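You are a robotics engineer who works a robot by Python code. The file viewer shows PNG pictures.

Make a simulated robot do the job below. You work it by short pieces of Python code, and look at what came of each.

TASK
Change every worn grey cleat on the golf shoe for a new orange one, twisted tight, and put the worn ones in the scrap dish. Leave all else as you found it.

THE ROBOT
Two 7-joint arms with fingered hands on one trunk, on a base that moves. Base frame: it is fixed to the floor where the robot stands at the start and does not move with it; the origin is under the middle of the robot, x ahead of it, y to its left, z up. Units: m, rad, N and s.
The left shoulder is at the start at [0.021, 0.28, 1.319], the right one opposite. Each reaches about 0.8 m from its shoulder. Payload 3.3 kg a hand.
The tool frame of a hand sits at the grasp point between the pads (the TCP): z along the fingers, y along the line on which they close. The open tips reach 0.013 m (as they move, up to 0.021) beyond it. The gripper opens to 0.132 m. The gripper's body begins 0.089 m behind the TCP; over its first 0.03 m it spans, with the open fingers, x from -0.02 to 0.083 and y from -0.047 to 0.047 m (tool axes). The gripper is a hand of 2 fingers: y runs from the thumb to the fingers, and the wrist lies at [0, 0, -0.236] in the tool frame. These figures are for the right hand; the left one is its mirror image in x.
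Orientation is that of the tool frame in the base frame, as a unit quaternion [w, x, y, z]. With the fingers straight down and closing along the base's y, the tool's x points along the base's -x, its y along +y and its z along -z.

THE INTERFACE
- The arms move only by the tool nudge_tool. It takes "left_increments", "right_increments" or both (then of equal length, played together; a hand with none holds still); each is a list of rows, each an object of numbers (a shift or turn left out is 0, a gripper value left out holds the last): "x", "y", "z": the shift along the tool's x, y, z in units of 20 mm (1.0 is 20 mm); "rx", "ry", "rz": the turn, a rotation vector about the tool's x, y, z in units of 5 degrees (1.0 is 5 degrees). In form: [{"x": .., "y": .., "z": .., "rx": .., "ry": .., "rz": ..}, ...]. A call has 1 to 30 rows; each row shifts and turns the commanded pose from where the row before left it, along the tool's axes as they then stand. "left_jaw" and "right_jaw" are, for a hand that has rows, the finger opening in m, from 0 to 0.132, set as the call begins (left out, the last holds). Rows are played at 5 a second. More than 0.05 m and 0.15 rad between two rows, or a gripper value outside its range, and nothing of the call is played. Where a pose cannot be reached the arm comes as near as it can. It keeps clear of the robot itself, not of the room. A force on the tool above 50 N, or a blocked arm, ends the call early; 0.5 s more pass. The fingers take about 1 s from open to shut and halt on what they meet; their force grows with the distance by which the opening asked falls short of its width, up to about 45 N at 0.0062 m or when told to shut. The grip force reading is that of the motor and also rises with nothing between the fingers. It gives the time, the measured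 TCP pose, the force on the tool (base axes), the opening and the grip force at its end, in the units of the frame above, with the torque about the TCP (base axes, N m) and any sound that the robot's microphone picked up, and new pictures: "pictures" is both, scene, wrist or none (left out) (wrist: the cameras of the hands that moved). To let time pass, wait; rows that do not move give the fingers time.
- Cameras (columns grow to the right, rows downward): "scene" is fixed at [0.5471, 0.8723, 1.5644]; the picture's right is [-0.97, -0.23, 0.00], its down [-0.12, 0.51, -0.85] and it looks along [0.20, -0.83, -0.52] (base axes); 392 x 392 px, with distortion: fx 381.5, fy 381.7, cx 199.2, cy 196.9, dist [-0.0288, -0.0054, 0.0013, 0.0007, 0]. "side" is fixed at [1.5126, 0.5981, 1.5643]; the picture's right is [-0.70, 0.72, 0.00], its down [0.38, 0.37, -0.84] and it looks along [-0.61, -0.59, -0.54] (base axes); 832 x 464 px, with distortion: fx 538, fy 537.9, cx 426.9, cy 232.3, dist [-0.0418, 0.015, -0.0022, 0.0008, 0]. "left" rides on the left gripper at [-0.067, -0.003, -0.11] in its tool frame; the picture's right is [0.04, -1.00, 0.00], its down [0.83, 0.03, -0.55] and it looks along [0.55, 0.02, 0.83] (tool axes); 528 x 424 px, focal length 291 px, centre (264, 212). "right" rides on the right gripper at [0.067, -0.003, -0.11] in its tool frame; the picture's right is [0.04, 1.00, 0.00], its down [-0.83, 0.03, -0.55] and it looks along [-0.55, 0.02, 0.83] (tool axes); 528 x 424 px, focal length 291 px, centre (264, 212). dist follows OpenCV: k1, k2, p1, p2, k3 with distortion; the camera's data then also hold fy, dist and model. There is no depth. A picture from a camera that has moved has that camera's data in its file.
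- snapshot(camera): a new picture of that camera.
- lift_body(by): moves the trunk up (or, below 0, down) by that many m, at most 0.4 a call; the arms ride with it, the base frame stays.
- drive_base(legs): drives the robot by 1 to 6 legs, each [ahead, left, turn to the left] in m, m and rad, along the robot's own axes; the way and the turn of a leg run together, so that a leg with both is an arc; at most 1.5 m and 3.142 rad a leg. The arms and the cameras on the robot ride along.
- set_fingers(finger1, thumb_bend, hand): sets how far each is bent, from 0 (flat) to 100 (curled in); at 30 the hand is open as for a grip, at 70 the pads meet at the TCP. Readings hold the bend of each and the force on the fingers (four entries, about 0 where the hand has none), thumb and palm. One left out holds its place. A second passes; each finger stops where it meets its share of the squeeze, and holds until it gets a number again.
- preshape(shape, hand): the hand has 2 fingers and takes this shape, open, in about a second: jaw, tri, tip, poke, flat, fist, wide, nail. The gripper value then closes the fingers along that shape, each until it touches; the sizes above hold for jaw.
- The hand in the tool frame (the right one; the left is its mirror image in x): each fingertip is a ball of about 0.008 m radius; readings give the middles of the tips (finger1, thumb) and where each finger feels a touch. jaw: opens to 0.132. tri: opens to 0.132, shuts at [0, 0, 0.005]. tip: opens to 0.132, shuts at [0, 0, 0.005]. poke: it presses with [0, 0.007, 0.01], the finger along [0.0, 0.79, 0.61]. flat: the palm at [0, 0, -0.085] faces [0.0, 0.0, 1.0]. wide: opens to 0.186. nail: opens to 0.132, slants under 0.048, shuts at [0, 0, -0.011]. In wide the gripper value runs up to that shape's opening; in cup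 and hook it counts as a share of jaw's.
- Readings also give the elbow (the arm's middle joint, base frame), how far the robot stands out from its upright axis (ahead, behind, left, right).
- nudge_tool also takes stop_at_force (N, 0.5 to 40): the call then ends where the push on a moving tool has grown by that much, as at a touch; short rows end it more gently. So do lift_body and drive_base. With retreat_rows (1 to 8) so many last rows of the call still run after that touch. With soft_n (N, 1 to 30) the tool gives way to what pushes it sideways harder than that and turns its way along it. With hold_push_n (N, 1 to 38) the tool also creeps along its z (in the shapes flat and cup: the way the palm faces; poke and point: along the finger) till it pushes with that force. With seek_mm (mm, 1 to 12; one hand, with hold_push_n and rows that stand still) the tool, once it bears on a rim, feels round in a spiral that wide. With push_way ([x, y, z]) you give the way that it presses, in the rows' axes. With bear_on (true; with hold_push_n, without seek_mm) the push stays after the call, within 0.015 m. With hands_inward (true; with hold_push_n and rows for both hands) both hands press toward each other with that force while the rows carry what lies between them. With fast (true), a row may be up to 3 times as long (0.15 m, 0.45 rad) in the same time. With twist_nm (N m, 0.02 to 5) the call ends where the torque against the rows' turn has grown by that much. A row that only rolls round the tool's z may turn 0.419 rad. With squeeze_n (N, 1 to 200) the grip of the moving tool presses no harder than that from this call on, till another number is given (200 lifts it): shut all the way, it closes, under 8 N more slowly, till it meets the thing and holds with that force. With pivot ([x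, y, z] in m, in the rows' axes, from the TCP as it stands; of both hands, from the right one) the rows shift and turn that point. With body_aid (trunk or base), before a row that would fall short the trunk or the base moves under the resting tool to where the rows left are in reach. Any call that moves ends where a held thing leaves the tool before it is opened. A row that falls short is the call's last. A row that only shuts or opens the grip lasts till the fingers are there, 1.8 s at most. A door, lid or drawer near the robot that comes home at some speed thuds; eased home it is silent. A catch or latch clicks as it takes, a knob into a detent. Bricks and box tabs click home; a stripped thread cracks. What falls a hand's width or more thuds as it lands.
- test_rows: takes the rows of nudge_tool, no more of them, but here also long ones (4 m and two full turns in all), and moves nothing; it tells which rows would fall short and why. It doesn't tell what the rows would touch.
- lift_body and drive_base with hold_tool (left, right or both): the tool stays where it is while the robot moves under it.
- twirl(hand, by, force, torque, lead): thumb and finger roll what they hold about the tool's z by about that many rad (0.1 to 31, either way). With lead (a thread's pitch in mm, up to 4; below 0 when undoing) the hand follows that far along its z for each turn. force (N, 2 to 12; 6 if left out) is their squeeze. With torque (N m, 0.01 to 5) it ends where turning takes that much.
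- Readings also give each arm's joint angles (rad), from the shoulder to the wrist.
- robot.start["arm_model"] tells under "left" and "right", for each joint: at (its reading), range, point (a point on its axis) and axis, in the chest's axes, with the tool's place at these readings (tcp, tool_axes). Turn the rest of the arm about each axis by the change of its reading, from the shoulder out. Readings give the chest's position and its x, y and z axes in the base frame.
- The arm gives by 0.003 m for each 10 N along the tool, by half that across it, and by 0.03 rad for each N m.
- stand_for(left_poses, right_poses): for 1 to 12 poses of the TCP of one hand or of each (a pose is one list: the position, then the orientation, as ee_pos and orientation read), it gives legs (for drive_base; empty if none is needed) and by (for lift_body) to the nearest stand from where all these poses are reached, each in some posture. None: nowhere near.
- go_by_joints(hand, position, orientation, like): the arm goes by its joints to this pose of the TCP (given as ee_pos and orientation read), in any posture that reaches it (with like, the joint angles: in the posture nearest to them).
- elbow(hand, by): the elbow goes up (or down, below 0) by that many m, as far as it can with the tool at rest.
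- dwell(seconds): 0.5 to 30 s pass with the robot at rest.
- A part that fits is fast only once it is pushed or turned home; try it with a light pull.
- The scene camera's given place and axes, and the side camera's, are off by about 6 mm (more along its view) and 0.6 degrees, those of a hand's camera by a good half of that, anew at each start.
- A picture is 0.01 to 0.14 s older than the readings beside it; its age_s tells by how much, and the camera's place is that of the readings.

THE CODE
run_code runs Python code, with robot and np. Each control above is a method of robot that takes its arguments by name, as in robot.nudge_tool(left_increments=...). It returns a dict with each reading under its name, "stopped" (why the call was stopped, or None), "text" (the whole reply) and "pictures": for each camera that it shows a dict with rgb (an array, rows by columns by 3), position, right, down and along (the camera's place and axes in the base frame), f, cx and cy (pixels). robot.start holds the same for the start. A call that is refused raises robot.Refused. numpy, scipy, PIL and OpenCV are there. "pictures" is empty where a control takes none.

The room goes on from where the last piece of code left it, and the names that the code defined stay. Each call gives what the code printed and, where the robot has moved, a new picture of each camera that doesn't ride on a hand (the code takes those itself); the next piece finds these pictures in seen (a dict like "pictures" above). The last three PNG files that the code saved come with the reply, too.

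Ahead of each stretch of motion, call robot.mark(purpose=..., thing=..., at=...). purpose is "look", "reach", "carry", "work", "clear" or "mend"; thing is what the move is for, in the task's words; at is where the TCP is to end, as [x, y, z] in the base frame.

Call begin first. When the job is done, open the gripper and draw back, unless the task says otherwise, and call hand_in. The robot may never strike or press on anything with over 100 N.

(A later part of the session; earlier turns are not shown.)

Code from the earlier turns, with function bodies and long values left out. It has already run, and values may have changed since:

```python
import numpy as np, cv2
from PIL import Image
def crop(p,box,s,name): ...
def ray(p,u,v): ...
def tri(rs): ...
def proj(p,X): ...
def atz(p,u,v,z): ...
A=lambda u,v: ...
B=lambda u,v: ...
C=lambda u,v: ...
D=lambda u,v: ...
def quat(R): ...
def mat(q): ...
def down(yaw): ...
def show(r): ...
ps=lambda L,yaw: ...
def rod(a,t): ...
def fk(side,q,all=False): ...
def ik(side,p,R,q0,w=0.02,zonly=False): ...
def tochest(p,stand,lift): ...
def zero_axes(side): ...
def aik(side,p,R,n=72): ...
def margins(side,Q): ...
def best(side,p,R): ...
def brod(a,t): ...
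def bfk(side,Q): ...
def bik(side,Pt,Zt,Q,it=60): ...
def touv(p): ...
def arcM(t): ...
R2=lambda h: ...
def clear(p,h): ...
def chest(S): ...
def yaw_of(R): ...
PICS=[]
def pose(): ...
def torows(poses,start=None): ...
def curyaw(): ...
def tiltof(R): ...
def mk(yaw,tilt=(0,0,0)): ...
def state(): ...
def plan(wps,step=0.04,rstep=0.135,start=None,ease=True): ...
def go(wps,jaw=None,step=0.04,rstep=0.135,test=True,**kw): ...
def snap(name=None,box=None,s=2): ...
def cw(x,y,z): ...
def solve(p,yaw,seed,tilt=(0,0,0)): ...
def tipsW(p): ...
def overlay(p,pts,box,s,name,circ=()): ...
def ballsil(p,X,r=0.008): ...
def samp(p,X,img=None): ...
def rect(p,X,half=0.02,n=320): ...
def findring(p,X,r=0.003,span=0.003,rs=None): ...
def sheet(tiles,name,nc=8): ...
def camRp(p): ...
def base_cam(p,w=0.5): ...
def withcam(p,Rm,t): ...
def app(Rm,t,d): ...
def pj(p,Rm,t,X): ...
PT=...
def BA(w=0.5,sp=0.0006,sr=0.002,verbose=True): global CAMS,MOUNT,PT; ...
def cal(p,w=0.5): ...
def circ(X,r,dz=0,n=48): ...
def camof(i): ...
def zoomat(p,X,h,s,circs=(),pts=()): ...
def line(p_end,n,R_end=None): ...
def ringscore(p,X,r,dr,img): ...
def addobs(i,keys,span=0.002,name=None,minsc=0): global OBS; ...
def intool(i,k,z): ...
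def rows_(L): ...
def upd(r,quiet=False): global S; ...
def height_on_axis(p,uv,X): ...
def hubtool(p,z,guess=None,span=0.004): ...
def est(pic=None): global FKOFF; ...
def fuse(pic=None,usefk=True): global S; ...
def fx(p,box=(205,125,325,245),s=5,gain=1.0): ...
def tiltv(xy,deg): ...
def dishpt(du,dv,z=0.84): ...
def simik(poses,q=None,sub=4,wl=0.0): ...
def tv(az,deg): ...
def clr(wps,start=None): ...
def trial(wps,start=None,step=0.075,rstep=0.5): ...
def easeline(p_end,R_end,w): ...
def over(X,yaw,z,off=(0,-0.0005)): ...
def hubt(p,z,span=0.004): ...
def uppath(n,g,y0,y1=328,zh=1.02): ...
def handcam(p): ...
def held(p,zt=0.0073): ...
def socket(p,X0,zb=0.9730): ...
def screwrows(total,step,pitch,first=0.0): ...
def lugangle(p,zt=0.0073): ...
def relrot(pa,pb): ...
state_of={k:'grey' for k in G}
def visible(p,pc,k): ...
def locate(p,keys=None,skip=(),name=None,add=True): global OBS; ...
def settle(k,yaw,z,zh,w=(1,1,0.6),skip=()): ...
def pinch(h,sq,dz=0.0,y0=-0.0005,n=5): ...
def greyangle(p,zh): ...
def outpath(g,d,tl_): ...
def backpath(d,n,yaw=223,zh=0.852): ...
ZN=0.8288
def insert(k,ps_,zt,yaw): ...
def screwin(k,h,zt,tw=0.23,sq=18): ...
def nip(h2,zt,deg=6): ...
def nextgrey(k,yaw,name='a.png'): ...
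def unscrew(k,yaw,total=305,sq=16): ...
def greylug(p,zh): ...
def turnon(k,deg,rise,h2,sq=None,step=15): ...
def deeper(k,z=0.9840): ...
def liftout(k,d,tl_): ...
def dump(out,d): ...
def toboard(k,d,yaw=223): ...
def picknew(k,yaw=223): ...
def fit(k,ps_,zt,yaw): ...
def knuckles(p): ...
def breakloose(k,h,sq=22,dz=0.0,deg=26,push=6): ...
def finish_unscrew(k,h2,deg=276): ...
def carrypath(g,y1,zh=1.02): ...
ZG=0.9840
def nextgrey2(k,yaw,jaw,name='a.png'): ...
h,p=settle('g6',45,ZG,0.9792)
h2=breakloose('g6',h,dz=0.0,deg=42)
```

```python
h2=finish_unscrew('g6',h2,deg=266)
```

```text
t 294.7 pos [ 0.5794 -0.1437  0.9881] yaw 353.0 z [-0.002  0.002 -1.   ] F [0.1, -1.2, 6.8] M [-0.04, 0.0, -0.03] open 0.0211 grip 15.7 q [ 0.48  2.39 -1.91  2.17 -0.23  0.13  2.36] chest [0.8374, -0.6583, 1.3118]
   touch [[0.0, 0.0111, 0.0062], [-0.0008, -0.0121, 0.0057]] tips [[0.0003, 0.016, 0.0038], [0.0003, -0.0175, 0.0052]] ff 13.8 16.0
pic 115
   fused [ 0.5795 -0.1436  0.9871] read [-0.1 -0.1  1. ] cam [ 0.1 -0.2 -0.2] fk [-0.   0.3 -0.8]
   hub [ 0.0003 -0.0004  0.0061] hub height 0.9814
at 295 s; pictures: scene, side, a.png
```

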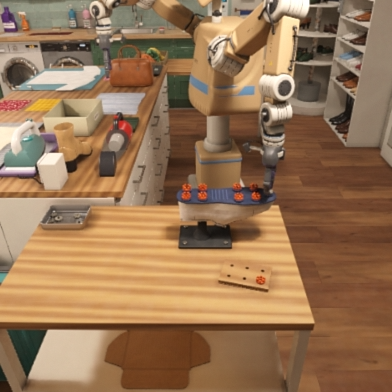

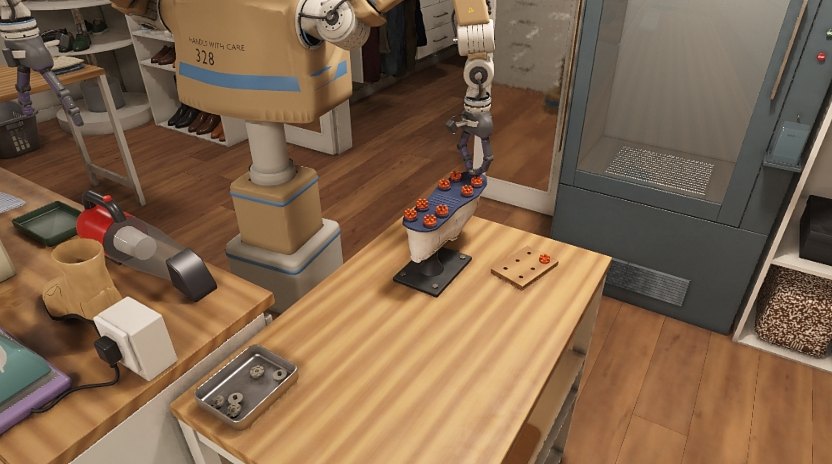

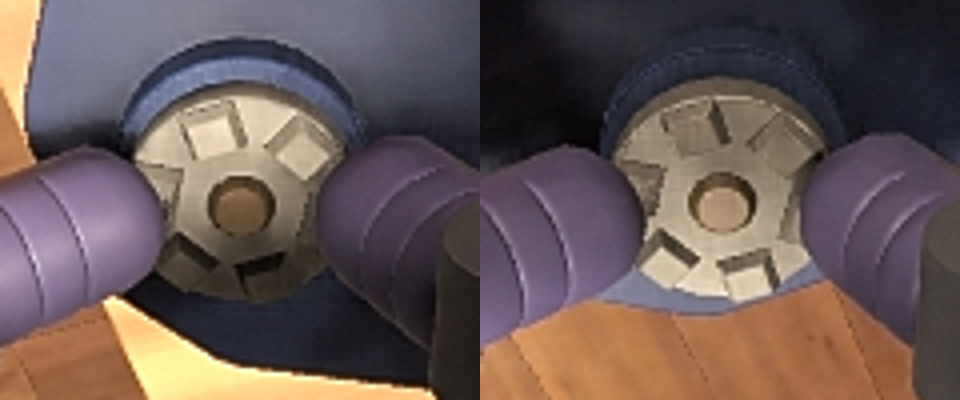

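```python
deeper('g6',z=0.9842)
```

```text
t 296.5 pos [ 0.5794 -0.1443  0.9877] yaw 353.0 z [-0.004  0.    -1.   ] F [-0.5, -0.9, -0.1] M [-0.04, -0.05, -0.03] open 0.0321 grip 0.0 q [ 0.48  2.4  -1.91  2.17 -0.23  0.13  2.36] chest [0.838, -0.6574, 1.3121]
pic 116
   fused [ 0.5799 -0.1437  0.9876] read [-0.5 -0.6  0.1] cam [ 0.5 -0.   0.1] fk [ 0.   0.6 -0.2]
   located [ 0.5798 -0.1435  0.9881] shift [-0.   0.2  0.5] ['g5', 'o3'] rms px 0.84
   hub [ 0.0002 -0.0007  0.0067] height [9.812e-01 5.000e-04]
t 297.9 pos [ 0.5789 -0.1446  0.9816] yaw 353.0 z [-0.004  0.    -1.   ] F [0.2, 0.2, 0.1] M [0.01, 0.01, -0.01] open 0.0227 grip 9.8 q [ 0.49  2.38 -1.93  2.16 -0.22  0.11  2.36] chest [0.838, -0.6575, 1.3121]
   touch [[-0.0004, 0.0131, 0.0049], [-0.0003, -0.0118, 0.004]] tips [[0.0, 0.0188, 0.005], [-0.0004, -0.018, 0.0044]] ff 8.5 8.9
pic 117
   fused [ 0.5795 -0.1437  0.9812] read [-0.6 -0.9  0.4] cam [0.4 1.  0.6] fk [ 0.1 -0.1 -1. ]
   located [ 0.5793 -0.1441  0.9815] shift [-0.2 -0.4  0.3] ['g5', 'o3'] rms px 0.82
at 298 s; pictures: scene, side, b.png
```

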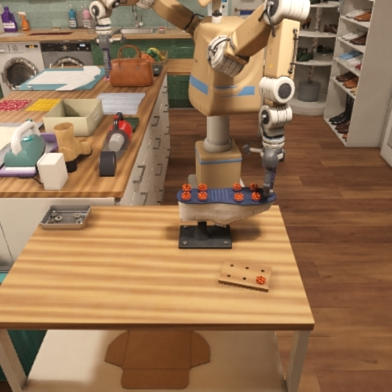

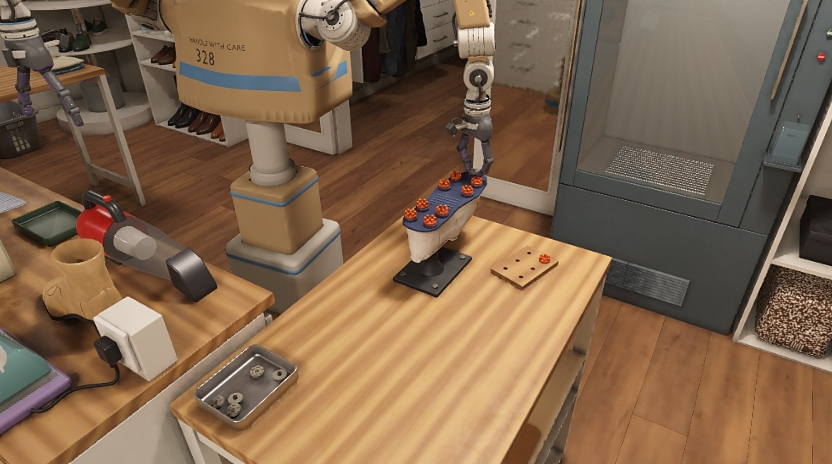

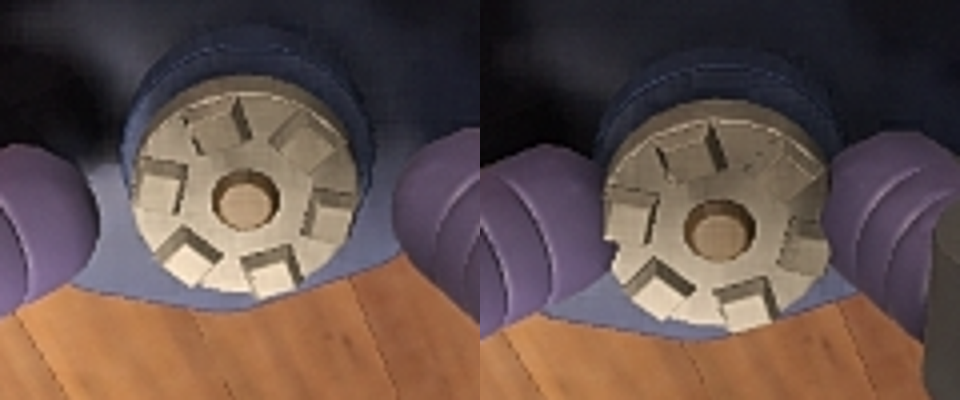

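```python
d=dishpt(-0.010,0.014,0.839); tl_=37; out=liftout('g6',d,tl_)
n=PT['n6']
for yaw in (223,235,210):
    back=backpath(d,n,yaw,0.850);print(yaw);trial(out+back+[list(over(n,yaw,ZN))+[yaw]],step=0.09,rstep=0.6)
```

```text
t 299.7 pos [ 0.5788 -0.1449  1.021 ] yaw 353.0 z [-0.004  0.    -1.   ] F [0.9, -0.2, -0.6] M [0.02, -0.03, -0.03] open 0.0219 grip 9.9 q [ 0.42  2.5  -1.85  2.2  -0.25  0.21  2.36] chest [0.8381, -0.6575, 1.312]
   touch [[0.0, 0.0128, 0.0051], [-0.0002, -0.012, 0.0037]] tips [[0.0, 0.0188, 0.005], [-0.0004, -0.018, 0.0044]] ff 8.5 8.5
pic 118
   fused [ 0.5792 -0.1448  1.0208] read [-0.4 -0.1  0.2] cam [ 0.2 -0.4  0.9] fk [ 0.2  0.5 -1.1]
{'shoe': (0.012, 10), 'table': (0.014, 10), 'counter': (0.052, 2), 'box': (0.064, 2), 'vac': (0.131, 7), 'dish': (-0.011, 10)}
19 every row is in reach
24
223
17 every row is in reach
235
17 every row is in reach
210
17 every row is in reach
at 300 s; pictures: scene, side, a.png
```

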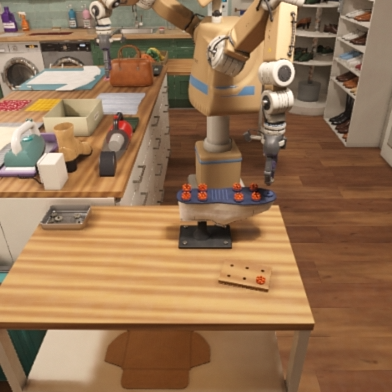

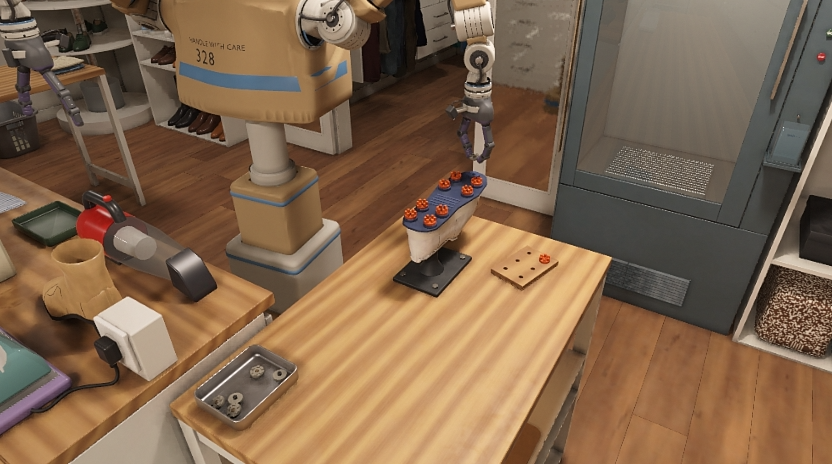

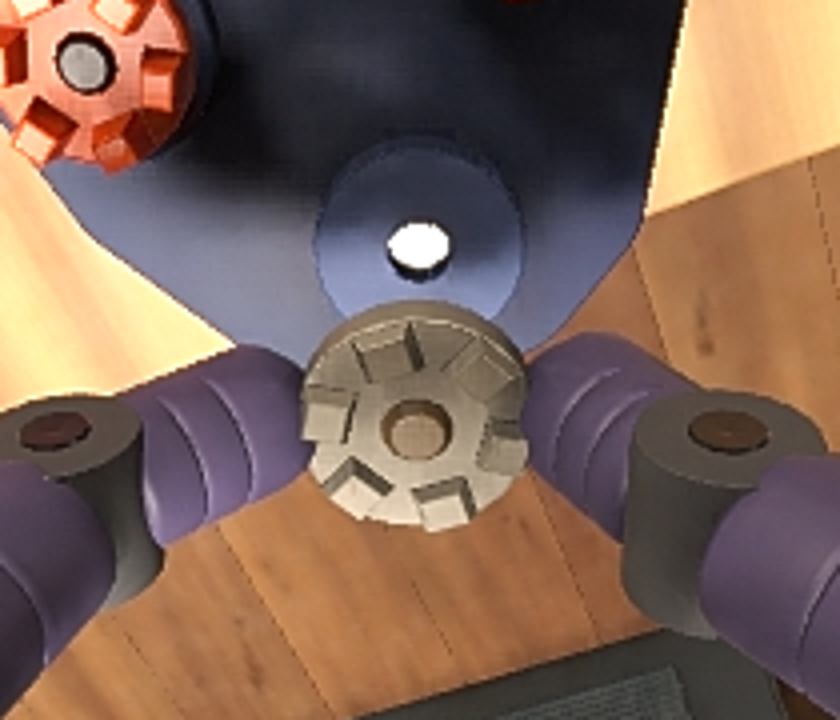

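```python
state_of['g6']='empty'
if dump(out,d): print(toboard('n6',d))
```

```text
t 305.8 pos [ 1.252  -0.0805  0.8384] yaw 209.8 z [ 0.512  0.319 -0.798] F [0.3, 0.2, -0.2] M [0.01, 0.02, 0.01] open 0.0219 grip 10.3 q [ 0.8   0.54 -0.95  0.9  -0.45 -0.58 -0.25] chest [0.8403, -0.6572, 1.3124]
   touch [[-0.0003, 0.0131, 0.0048], [-0.0006, -0.0118, 0.0041]] tips [[0.0, 0.0188, 0.005], [-0.0004, -0.018, 0.0044]] ff 8.6 8.4
t 306.8 pos [ 1.2506 -0.0804  0.8394] yaw 209.8 z [ 0.512  0.319 -0.798] F [-0.2, 0.4, -0.3] M [-0.02, -0.01, 0.04] open 0.0373 grip 0.1 q [ 0.8   0.55 -0.95  0.9  -0.45 -0.58 -0.25] chest [0.8403, -0.6572, 1.3124]
pic 119
{'shoe': (0.016, 5), 'table': (0.002, 10), 'counter': (0.057, 2), 'box': (0.069, 2), 'vac': (0.137, 7), 'dish': (-0.005, 10)}
11 every row is in reach
t 312.2 pos [0.5691 0.0728 0.8495] yaw 223.2 z [ 0.001 -0.002 -1.   ] F [0.0, 0.2, 0.3] M [-0.02, -0.01, 0.01] open 0.0373 grip 0.1 q [ 0.08  1.29 -1.15  0.25 -0.76  0.85 -0.37] chest [0.837, -0.6555, 1.3113]
pic 120
   fused [0.5696 0.0729 0.849 ] read [-0.5 -0.1  0.5] cam [ 0.5  0.1 -0.5] fk [-0.2  2.2 -1.3]
   located [0.5693 0.0731 0.8489] shift [-0.2  0.2 -0. ] ['n6'] rms px 0.07
    (array([ 0.00145482, -0.00161265,  0.02733345]), array([0.56931765, 0.07519657, 0.82160015]), np.float64(4.804655340750526))
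True
at 312 s; pictures: scene, side, c.png, a.png
```

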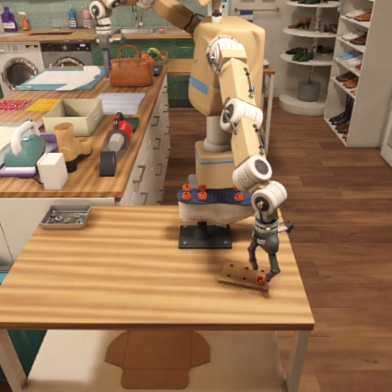

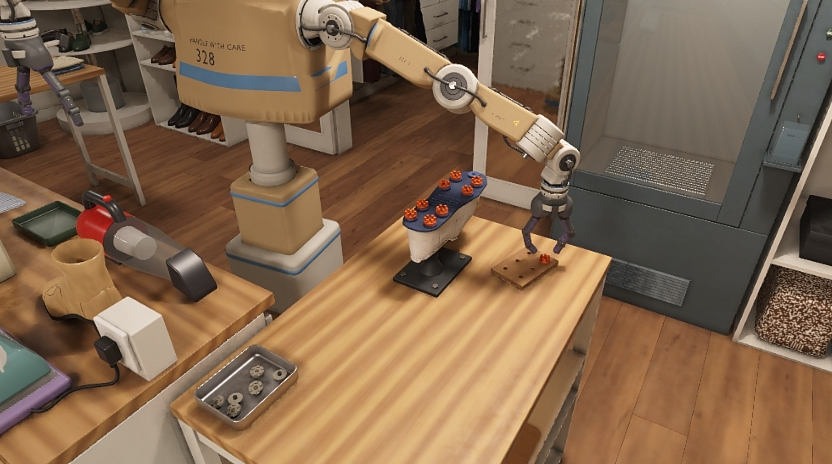

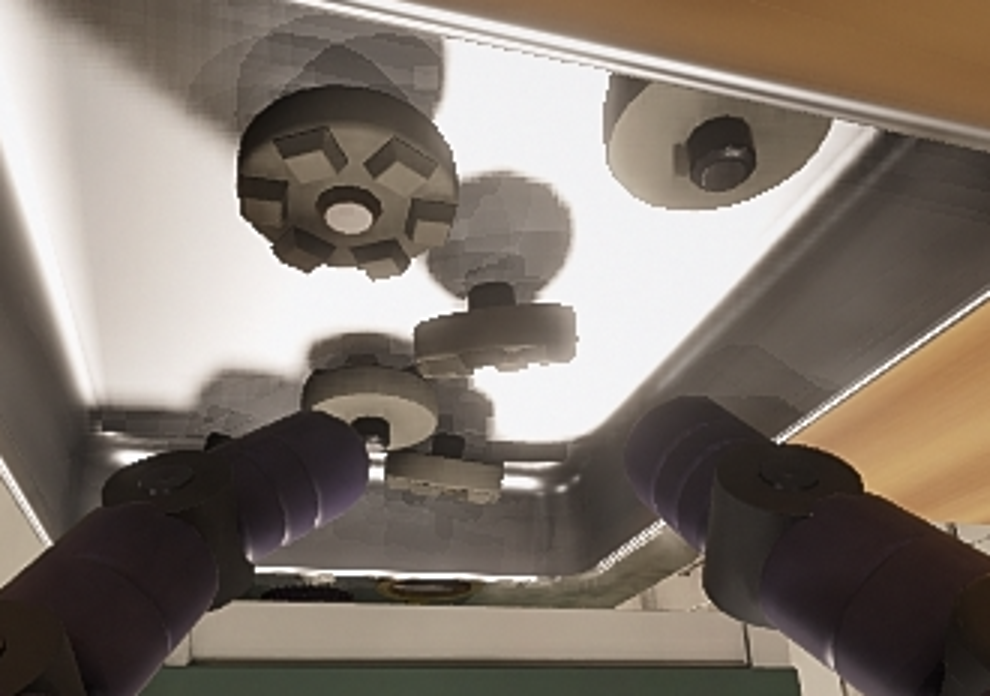

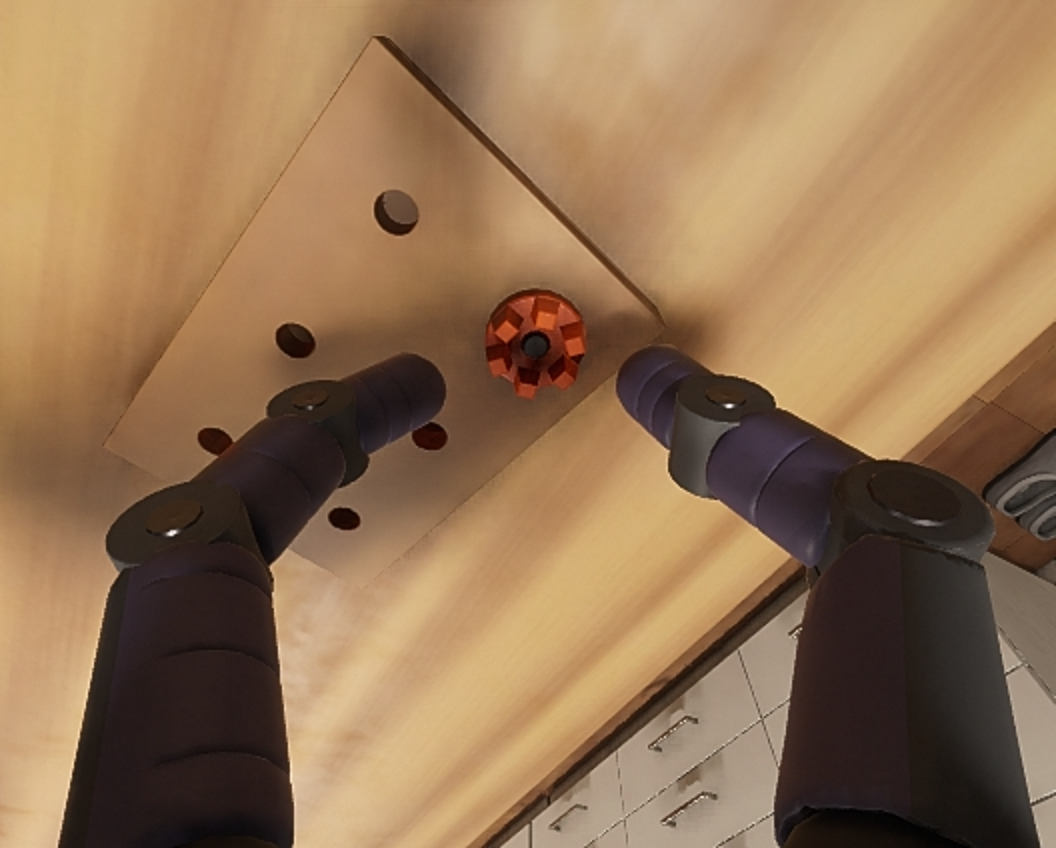

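```python
n=PT['n6'];print(ZN)
for dz in (0,-0.004,-0.008,-0.012):
    print(dz,robot.test_rows(left_increments=torows(easeline(over(n,223,ZN+dz),down(223),(2,3,3,1.5))))['text'][:300].replace('\n',' | '))
```

```text
0.8288
0 every row is in reach | left fingertips at the last pose, as now bent (base frame): [[0.587, 0.055, 0.824], [0.551, 0.094, 0.824]]
-0.004 every row is in reach | left fingertips at the last pose, as now bent (base frame): [[0.587, 0.055, 0.82], [0.551, 0.094, 0.82]]
-0.008 every row is in reach | left fingertips at the last pose, as now bent (base frame): [[0.587, 0.055, 0.816], [0.551, 0.094, 0.816]]
-0.012 every row is in reach | left fingertips at the last pose, as now bent (base frame): [[0.587, 0.055, 0.812], [0.551, 0.094, 0.812]]
at 312 s; pictures: scene, side
```

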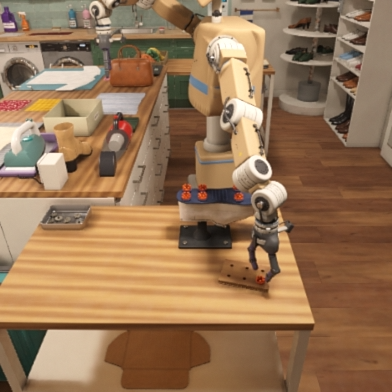

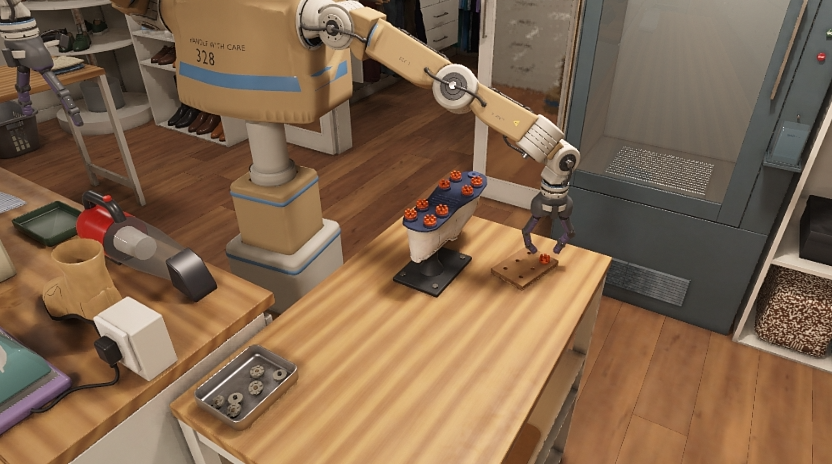

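```python
h,p=settle('n6',223,ZN,0.8216,w=(2,3,3,1.5));t_,R_=pose();print(t_,R_[:,2])
if np.linalg.norm(h[:2])<0.003 and abs(t_[2]-ZN)<0.002 and np.hypot(*R_[:2,2])<0.015:
    pinch(h,10,dz=float(np.clip(pose()[0][2]-ZN,-0.0005,0.0015)),y0=0.0)
    fuse(usefk=False);p=PICS[-1];zt=pose()[0][2]-0.8216;print('zt',round(zt,4),held(p,zt));state_of['n6']='gone'
    ps_=carrypath(PT['g6'],345)
Image.fromarray(fx(p,(160,110,370,270),4)).save('b.png')
```

```text
t 313.3 pos [0.569  0.0735 0.8286] yaw 223.1 z [-0.001  0.002 -1.   ] F [0.1, -0.3, -0.1] M [-0.03, -0.03, -0.06] open 0.0373 grip 0.2 q [ 0.06  1.26 -1.28  0.28 -0.52  0.89 -0.14] chest [0.8369, -0.6555, 1.3113]
pic 121
   fused [0.5693 0.074  0.8286] read [-0.3 -0.5 -0. ] cam [0.3 0.5 0. ] fk [ 1.1  1.5 -1.5]
   located [0.5703 0.0743 0.829 ] shift [1.  0.4 0.4] ['n6'] rms px 0.16
   hub in tool [-0.0003 -0.0013  0.0074] [0.5692 0.0751 0.8216] 4.3
[0.57029433 0.07433736 0.82903292] [-7.34301063e-04  1.86076291e-03 -9.99997999e-01]
t 314.6 pos [0.5693 0.0743 0.8274] yaw 223.1 z [-0.001  0.002 -1.   ] F [-0.2, -1.2, -0.1] M [-0.01, 0.0, 0.0] open 0.0211 grip 9.8 q [ 0.05  1.25 -1.3   0.27 -0.5   0.9  -0.12] chest [0.8369, -0.6555, 1.3113]
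   touch [[-0.0001, 0.0125, 0.0051], [-0.0005, -0.0115, 0.0047]] tips [[-0.0001, 0.0174, 0.0048], [0.0007, -0.0181, 0.0042]] ff 8.0 8.2
pic 122
   fused [0.569  0.0743 0.8282] read [ 0.3  0.  -0.8] cam [-0.3 -0.   0.8] fk [-0.2  2.  -1.4]
zt 0.0066 (array([5.69522040e-04, 9.65473452e-05, 6.58921209e-03]), np.float64(4.009732915577332))
{'shoe': (0.067, 10), 'table': (0.028, 10), 'counter': (0.556, 2), 'box': (0.701, 5), 'vac': (0.593, 5), 'dish': (0.572, 2)}
20 every row is in reach
at 315 s; pictures: scene, side, b.png
```

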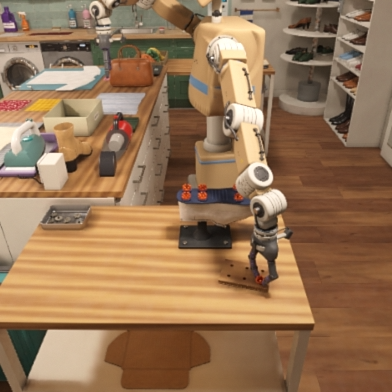

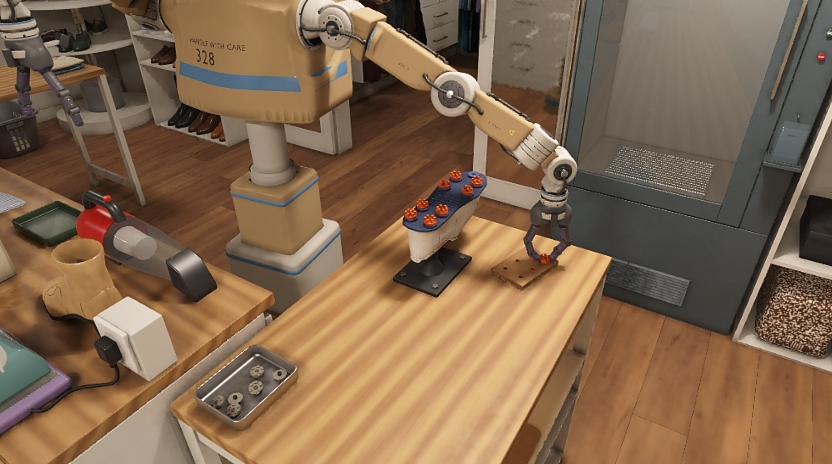

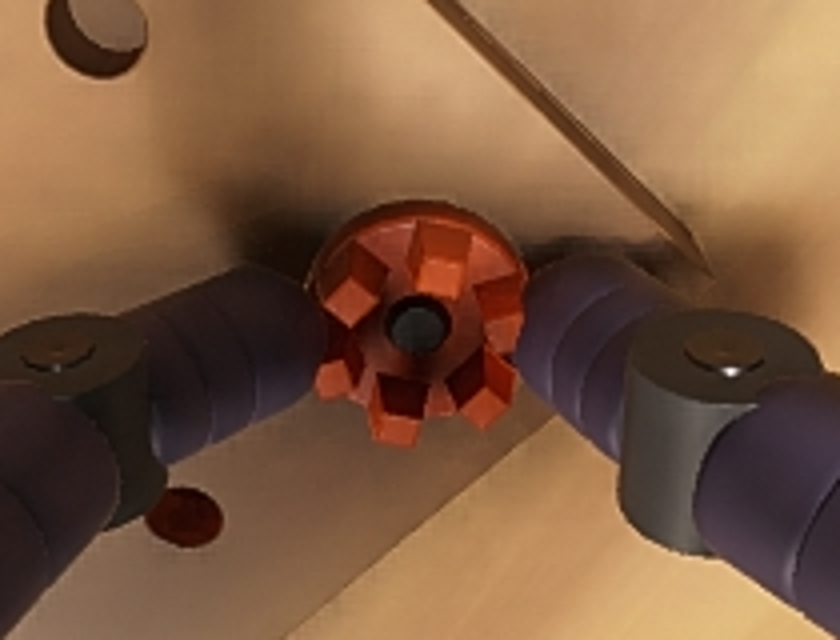

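```python
zt=0.0069
h=insert('g6',ps_,zt,345)
if h is not None:
    t,R=pose();X=t+R@h
    if abs(X[2]-0.9815)>0.0013 or np.linalg.norm(X[:2]-PT['g6'][:2])>0.0017: print('not seated as expected',X)
    else:
        Image.open('a.png').save('b.png');h2=screwin('g6',h,zt,tw=0.28,sq=22)
```

```text
t 319.6 pos [ 0.5785 -0.146   1.0213] yaw 344.8 z [ 0.004  0.001 -1.   ] F [0.3, 0.6, 0.0] M [0.03, 0.0, -0.02] open 0.0204 grip 9.4 q [ 0.13  2.44 -1.91  2.2   0.1   0.23  2.27] chest [0.8356, -0.6564, 1.3108]
   touch [[-0.0006, 0.0121, 0.0055], [-0.0001, -0.0122, 0.0051]] tips [[-0.0001, 0.0174, 0.0048], [0.0007, -0.0181, 0.0042]] ff 8.2 8.2
pic 123
   fused [ 0.5782 -0.1453  1.021 ] read [ 0.3 -0.7  0.3] cam [ 1.5 -0.1  0.5] fk [-1.8  0.8 -0.8]
   located [ 0.5794 -0.145   1.0211] shift [1.2 0.3 0.1] ['g5', 'o3'] rms px 0.79
   held [0.0009 0.     0.0069] 8.7 socket [ 0.5798 -0.1444  0.973 ] map [ 0.5793 -0.1446  0.9793] 10.3
t 322.7 pos [ 0.5798 -0.1447  0.9881] yaw 344.8 z [ 0.004 -0.001 -1.   ] F [-0.8, -0.6, -0.2] M [0.02, 0.05, -0.01] open 0.0203 grip 10.1 q [ 0.17  2.32 -1.93  2.17  0.1   0.14  2.28] chest [0.8355, -0.6563, 1.3108]
   touch [[-0.0003, 0.0128, 0.0062], [0.0, -0.0122, 0.0046]] tips [[-0.0001, 0.0174, 0.0048], [0.0007, -0.0181, 0.0042]] ff 8.2 8.7
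   > stopped in row 13 (left hand): the force on the tool changed by as much as was asked; the commanded pose now lies on the row's line, as far along as the tool got
pic 124
   fused [ 0.5793 -0.1446  0.9873] read [ 0.5 -0.1  0.8] cam [ 1.5 -0.8  0.4] fk [-2.1  0.9 -1.2]
   located [ 0.5799 -0.1446  0.9875] shift [0.7 0.  0.2] ['g5', 'o3'] rms px 0.84
   held [ 0.0008 -0.      0.0069] hub at [ 0.5792 -0.1444  0.9806] lug 30.6
t 326.9 pos [ 0.5792 -0.1432  0.9848] yaw 66.8 z [-0.005 -0.003 -1.   ] F [0.8, 0.3, 2.0] M [0.02, -0.02, 0.22] open 0.0199 grip 22.1 q [-0.25  2.22 -1.88  2.16  0.5   0.11 -2.49] chest [0.836, -0.6562, 1.3108]
   touch [[-0.0006, 0.0128, 0.005], [0.0013, -0.0117, 0.0057]] tips [[0.0004, 0.0176, 0.0046], [-0.0001, -0.0168, 0.0034]] ff 22.0 22.9
   > stopped in row 18 (left hand): the torque grew by the amount asked; the commanded pose is now the measured one
pic 125
   fused [ 0.5789 -0.1433  0.985 ] read [ 0.3  0.1 -0.2] cam [ 1.5 -0.4  1.6] fk [-1.8  0.2 -1.4]
   located [ 0.58   -0.1435  0.9853] shift [ 1.1 -0.2  0.4] ['g5', 'o3'] rms px 0.68
   held [ 0.0009 -0.0001  0.0069] hub at [ 0.5797 -0.1444  0.9784] hand turned 278.0 cleat turned 270.8 lug 59.8
at 327 s; pictures: scene, side, b.png, a.png
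```

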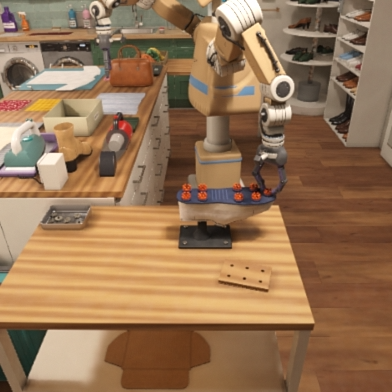

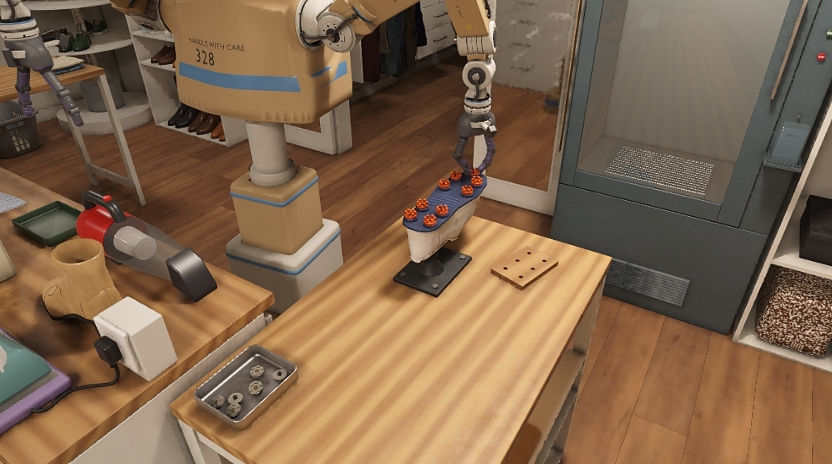

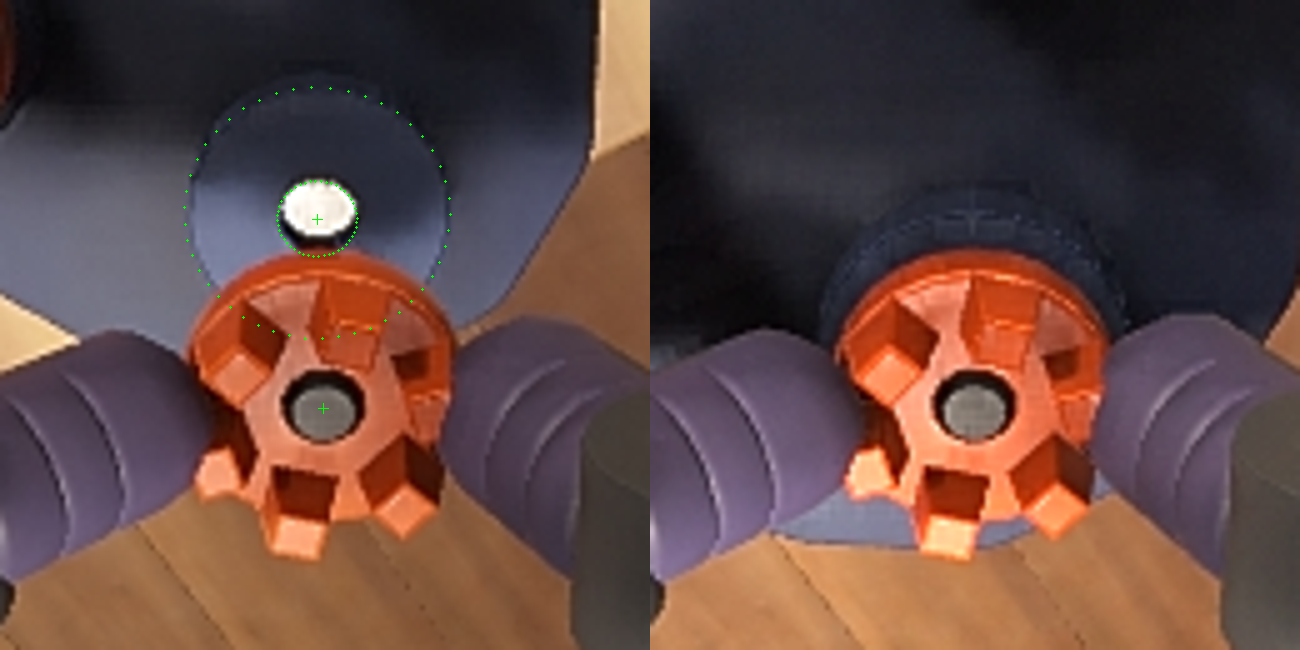

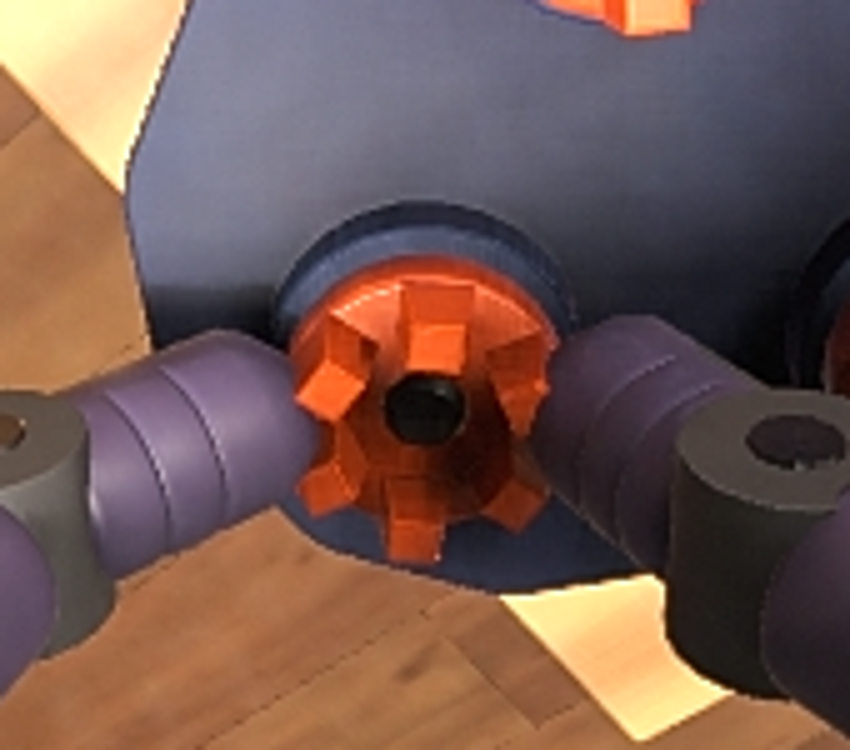

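```python
state_of['g6']='new'
p0=pose()[0];y0=state()[3]
end=[0.535,-0.115,1.10,y0+8]
ok=trial([[p0[0],p0[1],1.02,y0],[p0[0]-0.012,p0[1]+0.01,1.055,y0+2],end],step=0.02)
if ok:
    robot.mark(purpose='clear',thing='new orange cleat: let go and draw back from the golf shoe',at=[float(a) for a in end[:3]])
    upd(robot.nudge_tool(left_increments=rows_([(0,0,0,0)]),left_jaw=0.0295))
    p0=pose()[0]
    upd(robot.nudge_tool(left_increments=torows(plan([[p0[0]-0.0008,p0[1]+0.0003,0.993,y0],[p0[0]-0.001,p0[1]+0.0005,1.02,y0]],step=0.012))))
    snap()
    go([[p0[0]-0.012,p0[1]+0.01,1.055,y0+2],end],jaw=0.10,step=0.025)
    p=snap();crop(p,(0,0,528,424),2,'a.png')
```

```text
7 every row is in reach
t 328.8 pos [ 0.5779 -0.1425  0.9848] yaw 66.6 z [-0.006 -0.002 -1.   ] F [-0.4, -0.3, -0.5] M [0.01, 0.03, -0.01] open 0.0301 grip 0.0 q [-0.25  2.21 -1.88  2.15  0.5   0.12 -2.5 ] chest [0.8357, -0.656, 1.3108]
t 329.9 pos [ 0.5772 -0.143   1.0206] yaw 66.6 z [ 0.001 -0.002 -1.   ] F [-0.7, 0.6, -0.7] M [0.02, 0.01, 0.0] open 0.0301 grip 0.1 q [-0.25  2.32 -1.94  2.18  0.53  0.22 -2.52] chest [0.8359, -0.6563, 1.3108]
pic 126
t 331.3 pos [ 0.5347 -0.1145  1.1002] yaw 74.7 z [ 0.006  0.002 -1.   ] F [0.1, -0.3, 0.6] M [0.0, 0.0, 0.01] open 0.0953 grip 0.0 q [-0.17  2.47 -2.11  1.98  0.58  0.56 -2.34] chest [0.8355, -0.6562, 1.3108]
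pic 127
at 331 s; pictures: scene, side, a.png
```

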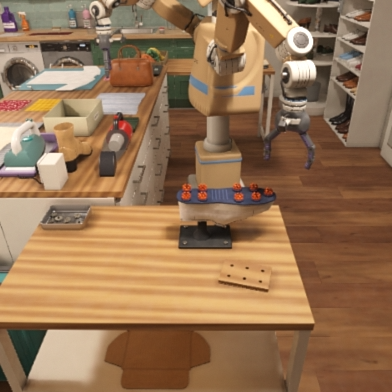

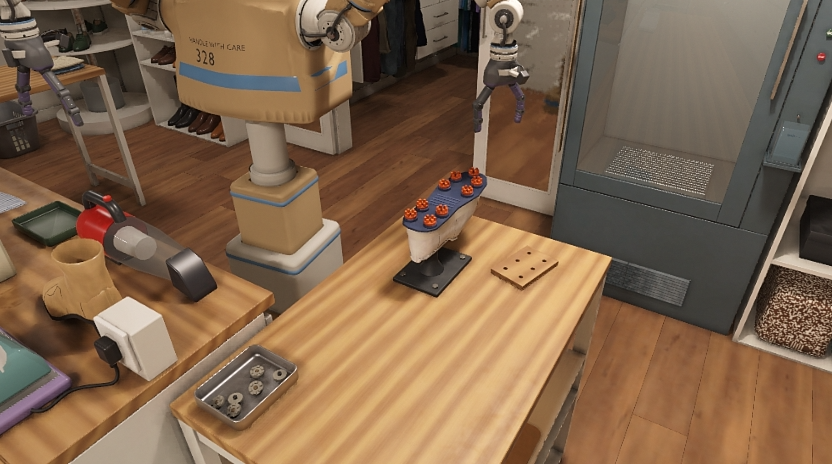

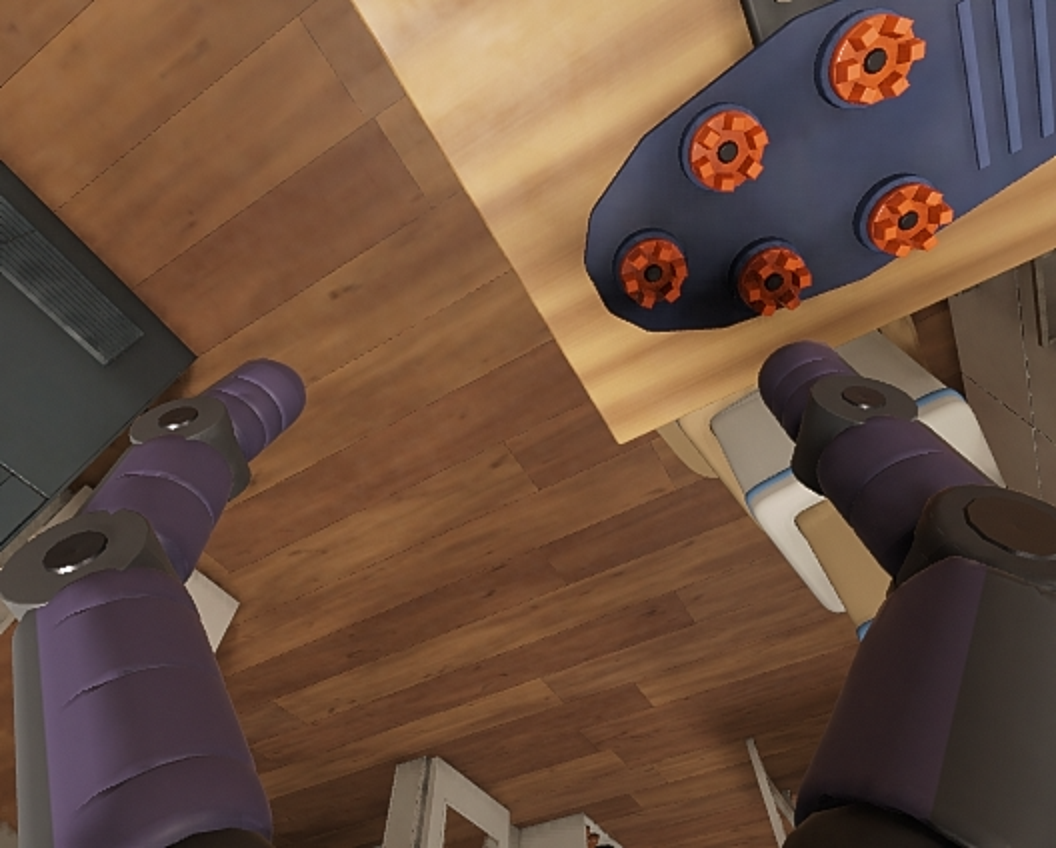

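```python
s0=robot.start['pictures']['side']['rgb'];s1=seen['side']['rgb']
def z(im,b,k): return np.array(Image.fromarray(im).crop(b).resize(((b[2]-b[0])*k,(b[3]-b[1])*k),Image.LANCZOS))
Image.fromarray(np.vstack([np.hstack([z(s,(380,155,580,305),4) for s in (s0,s1)]),np.hstack([z(s,(185,335,310,435),6)[:, :750] if False else np.array(Image.fromarray(s).crop((180,335,313,435)).resize((800,600),Image.LANCZOS)) for s in (s0,s1)])])).save('a.png')
Image.fromarray(np.vstack([s0,s1])).save('b.png')
ims=[]
for p in PICS[-2:]:
    pc=handcam(p);ims.append(np.hstack([rect(pc,PT[k],0.018,260) for k in ('g6','g5','o3','g3','g4')]))
Image.fromarray(np.vstack(ims)).save('c.png')
```

```text
at 331 s; pictures: a.png, b.png, c.png
```

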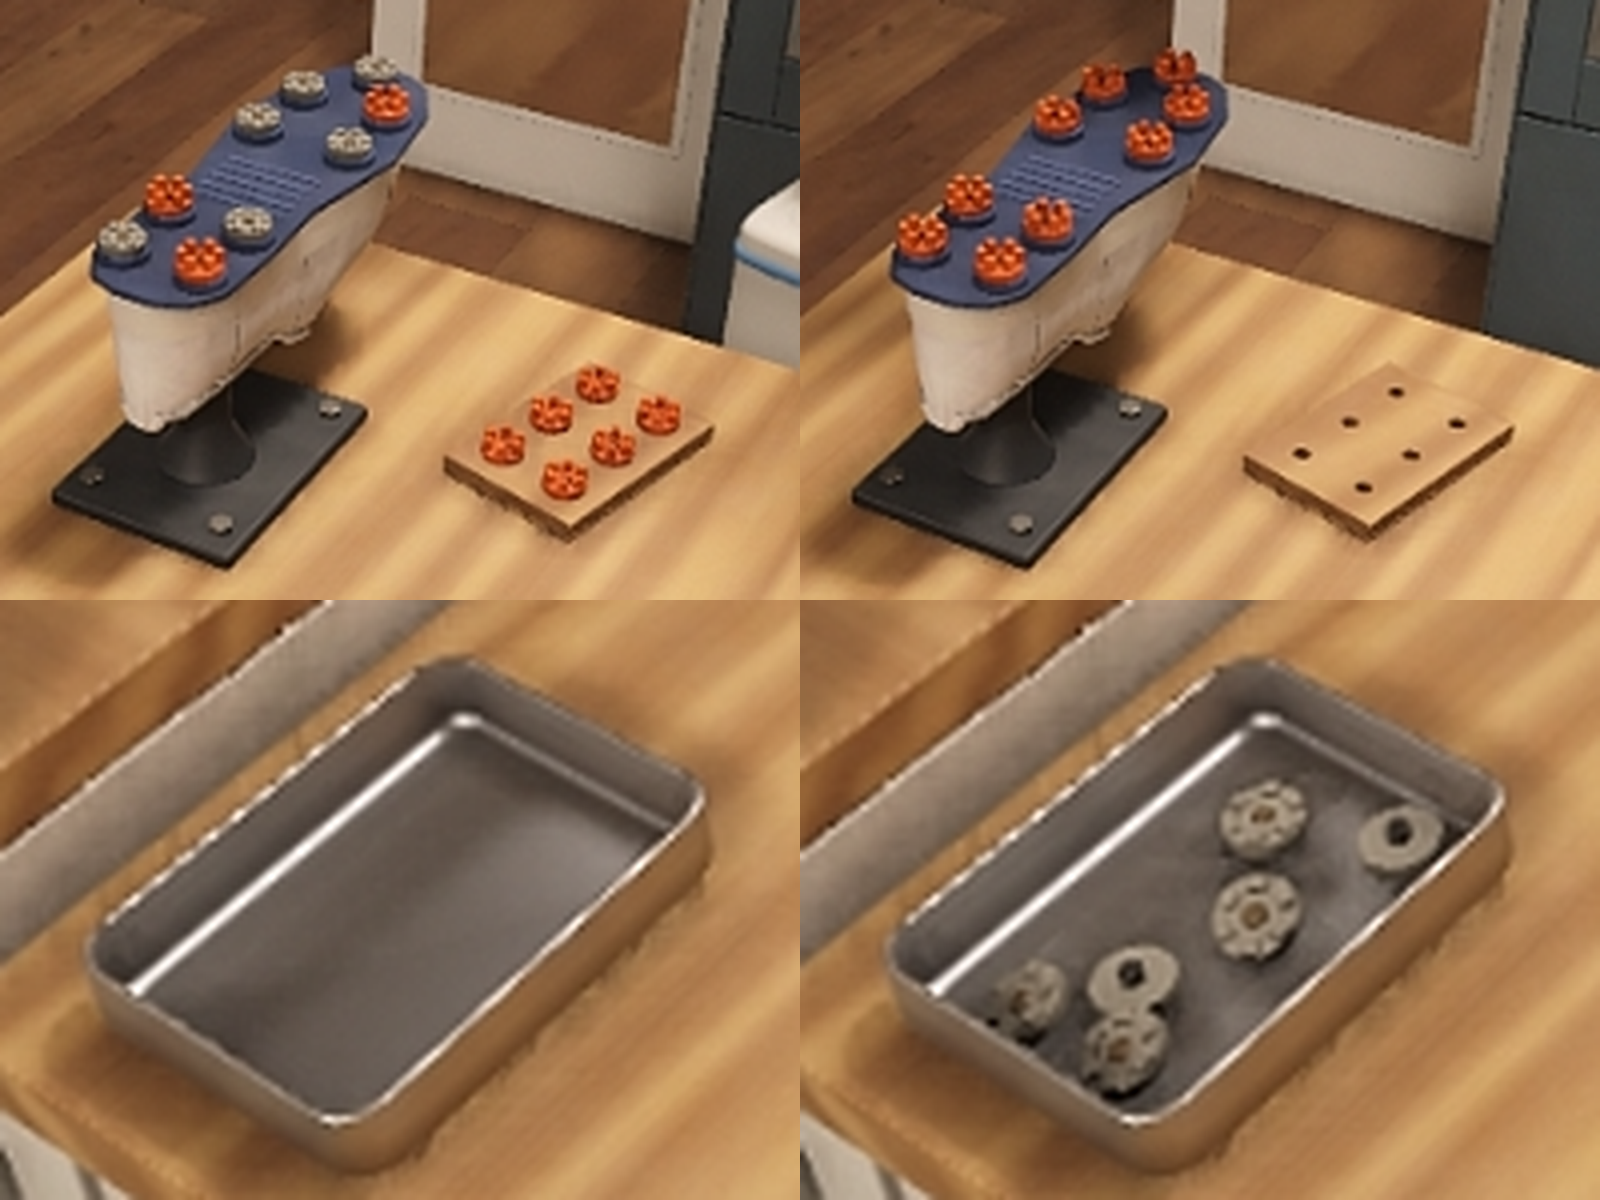

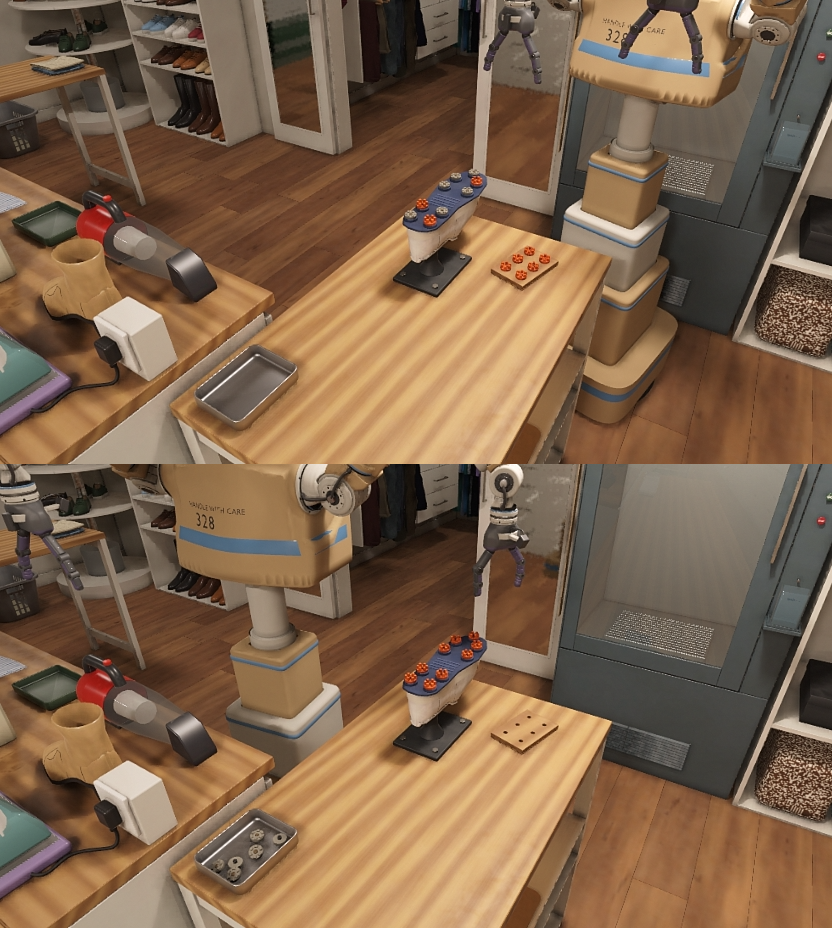

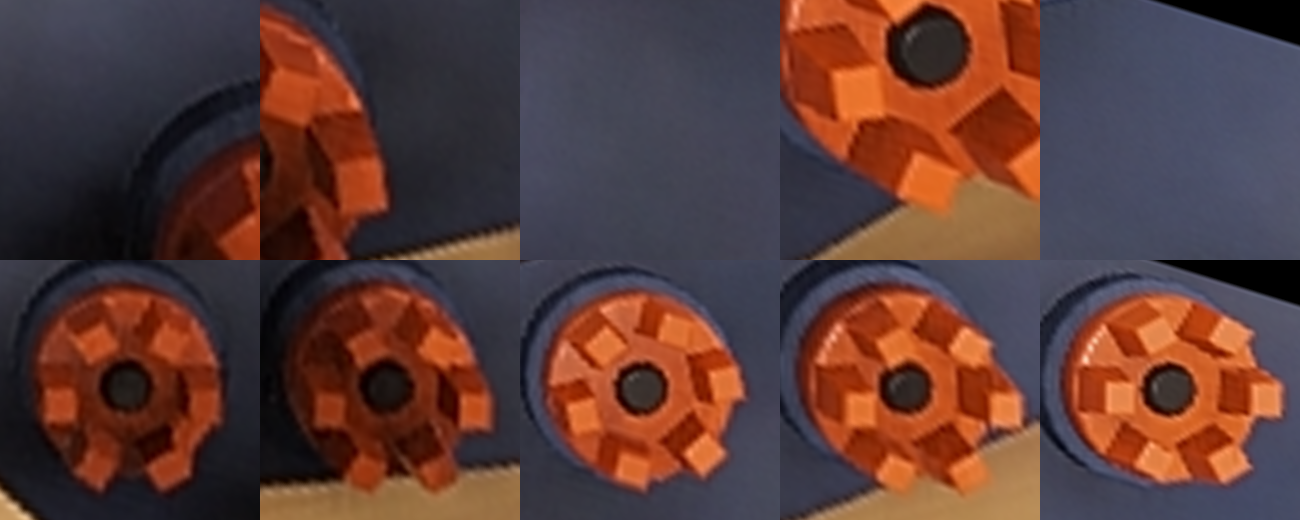

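Request:
hand_in()

```text
Handed in.
```

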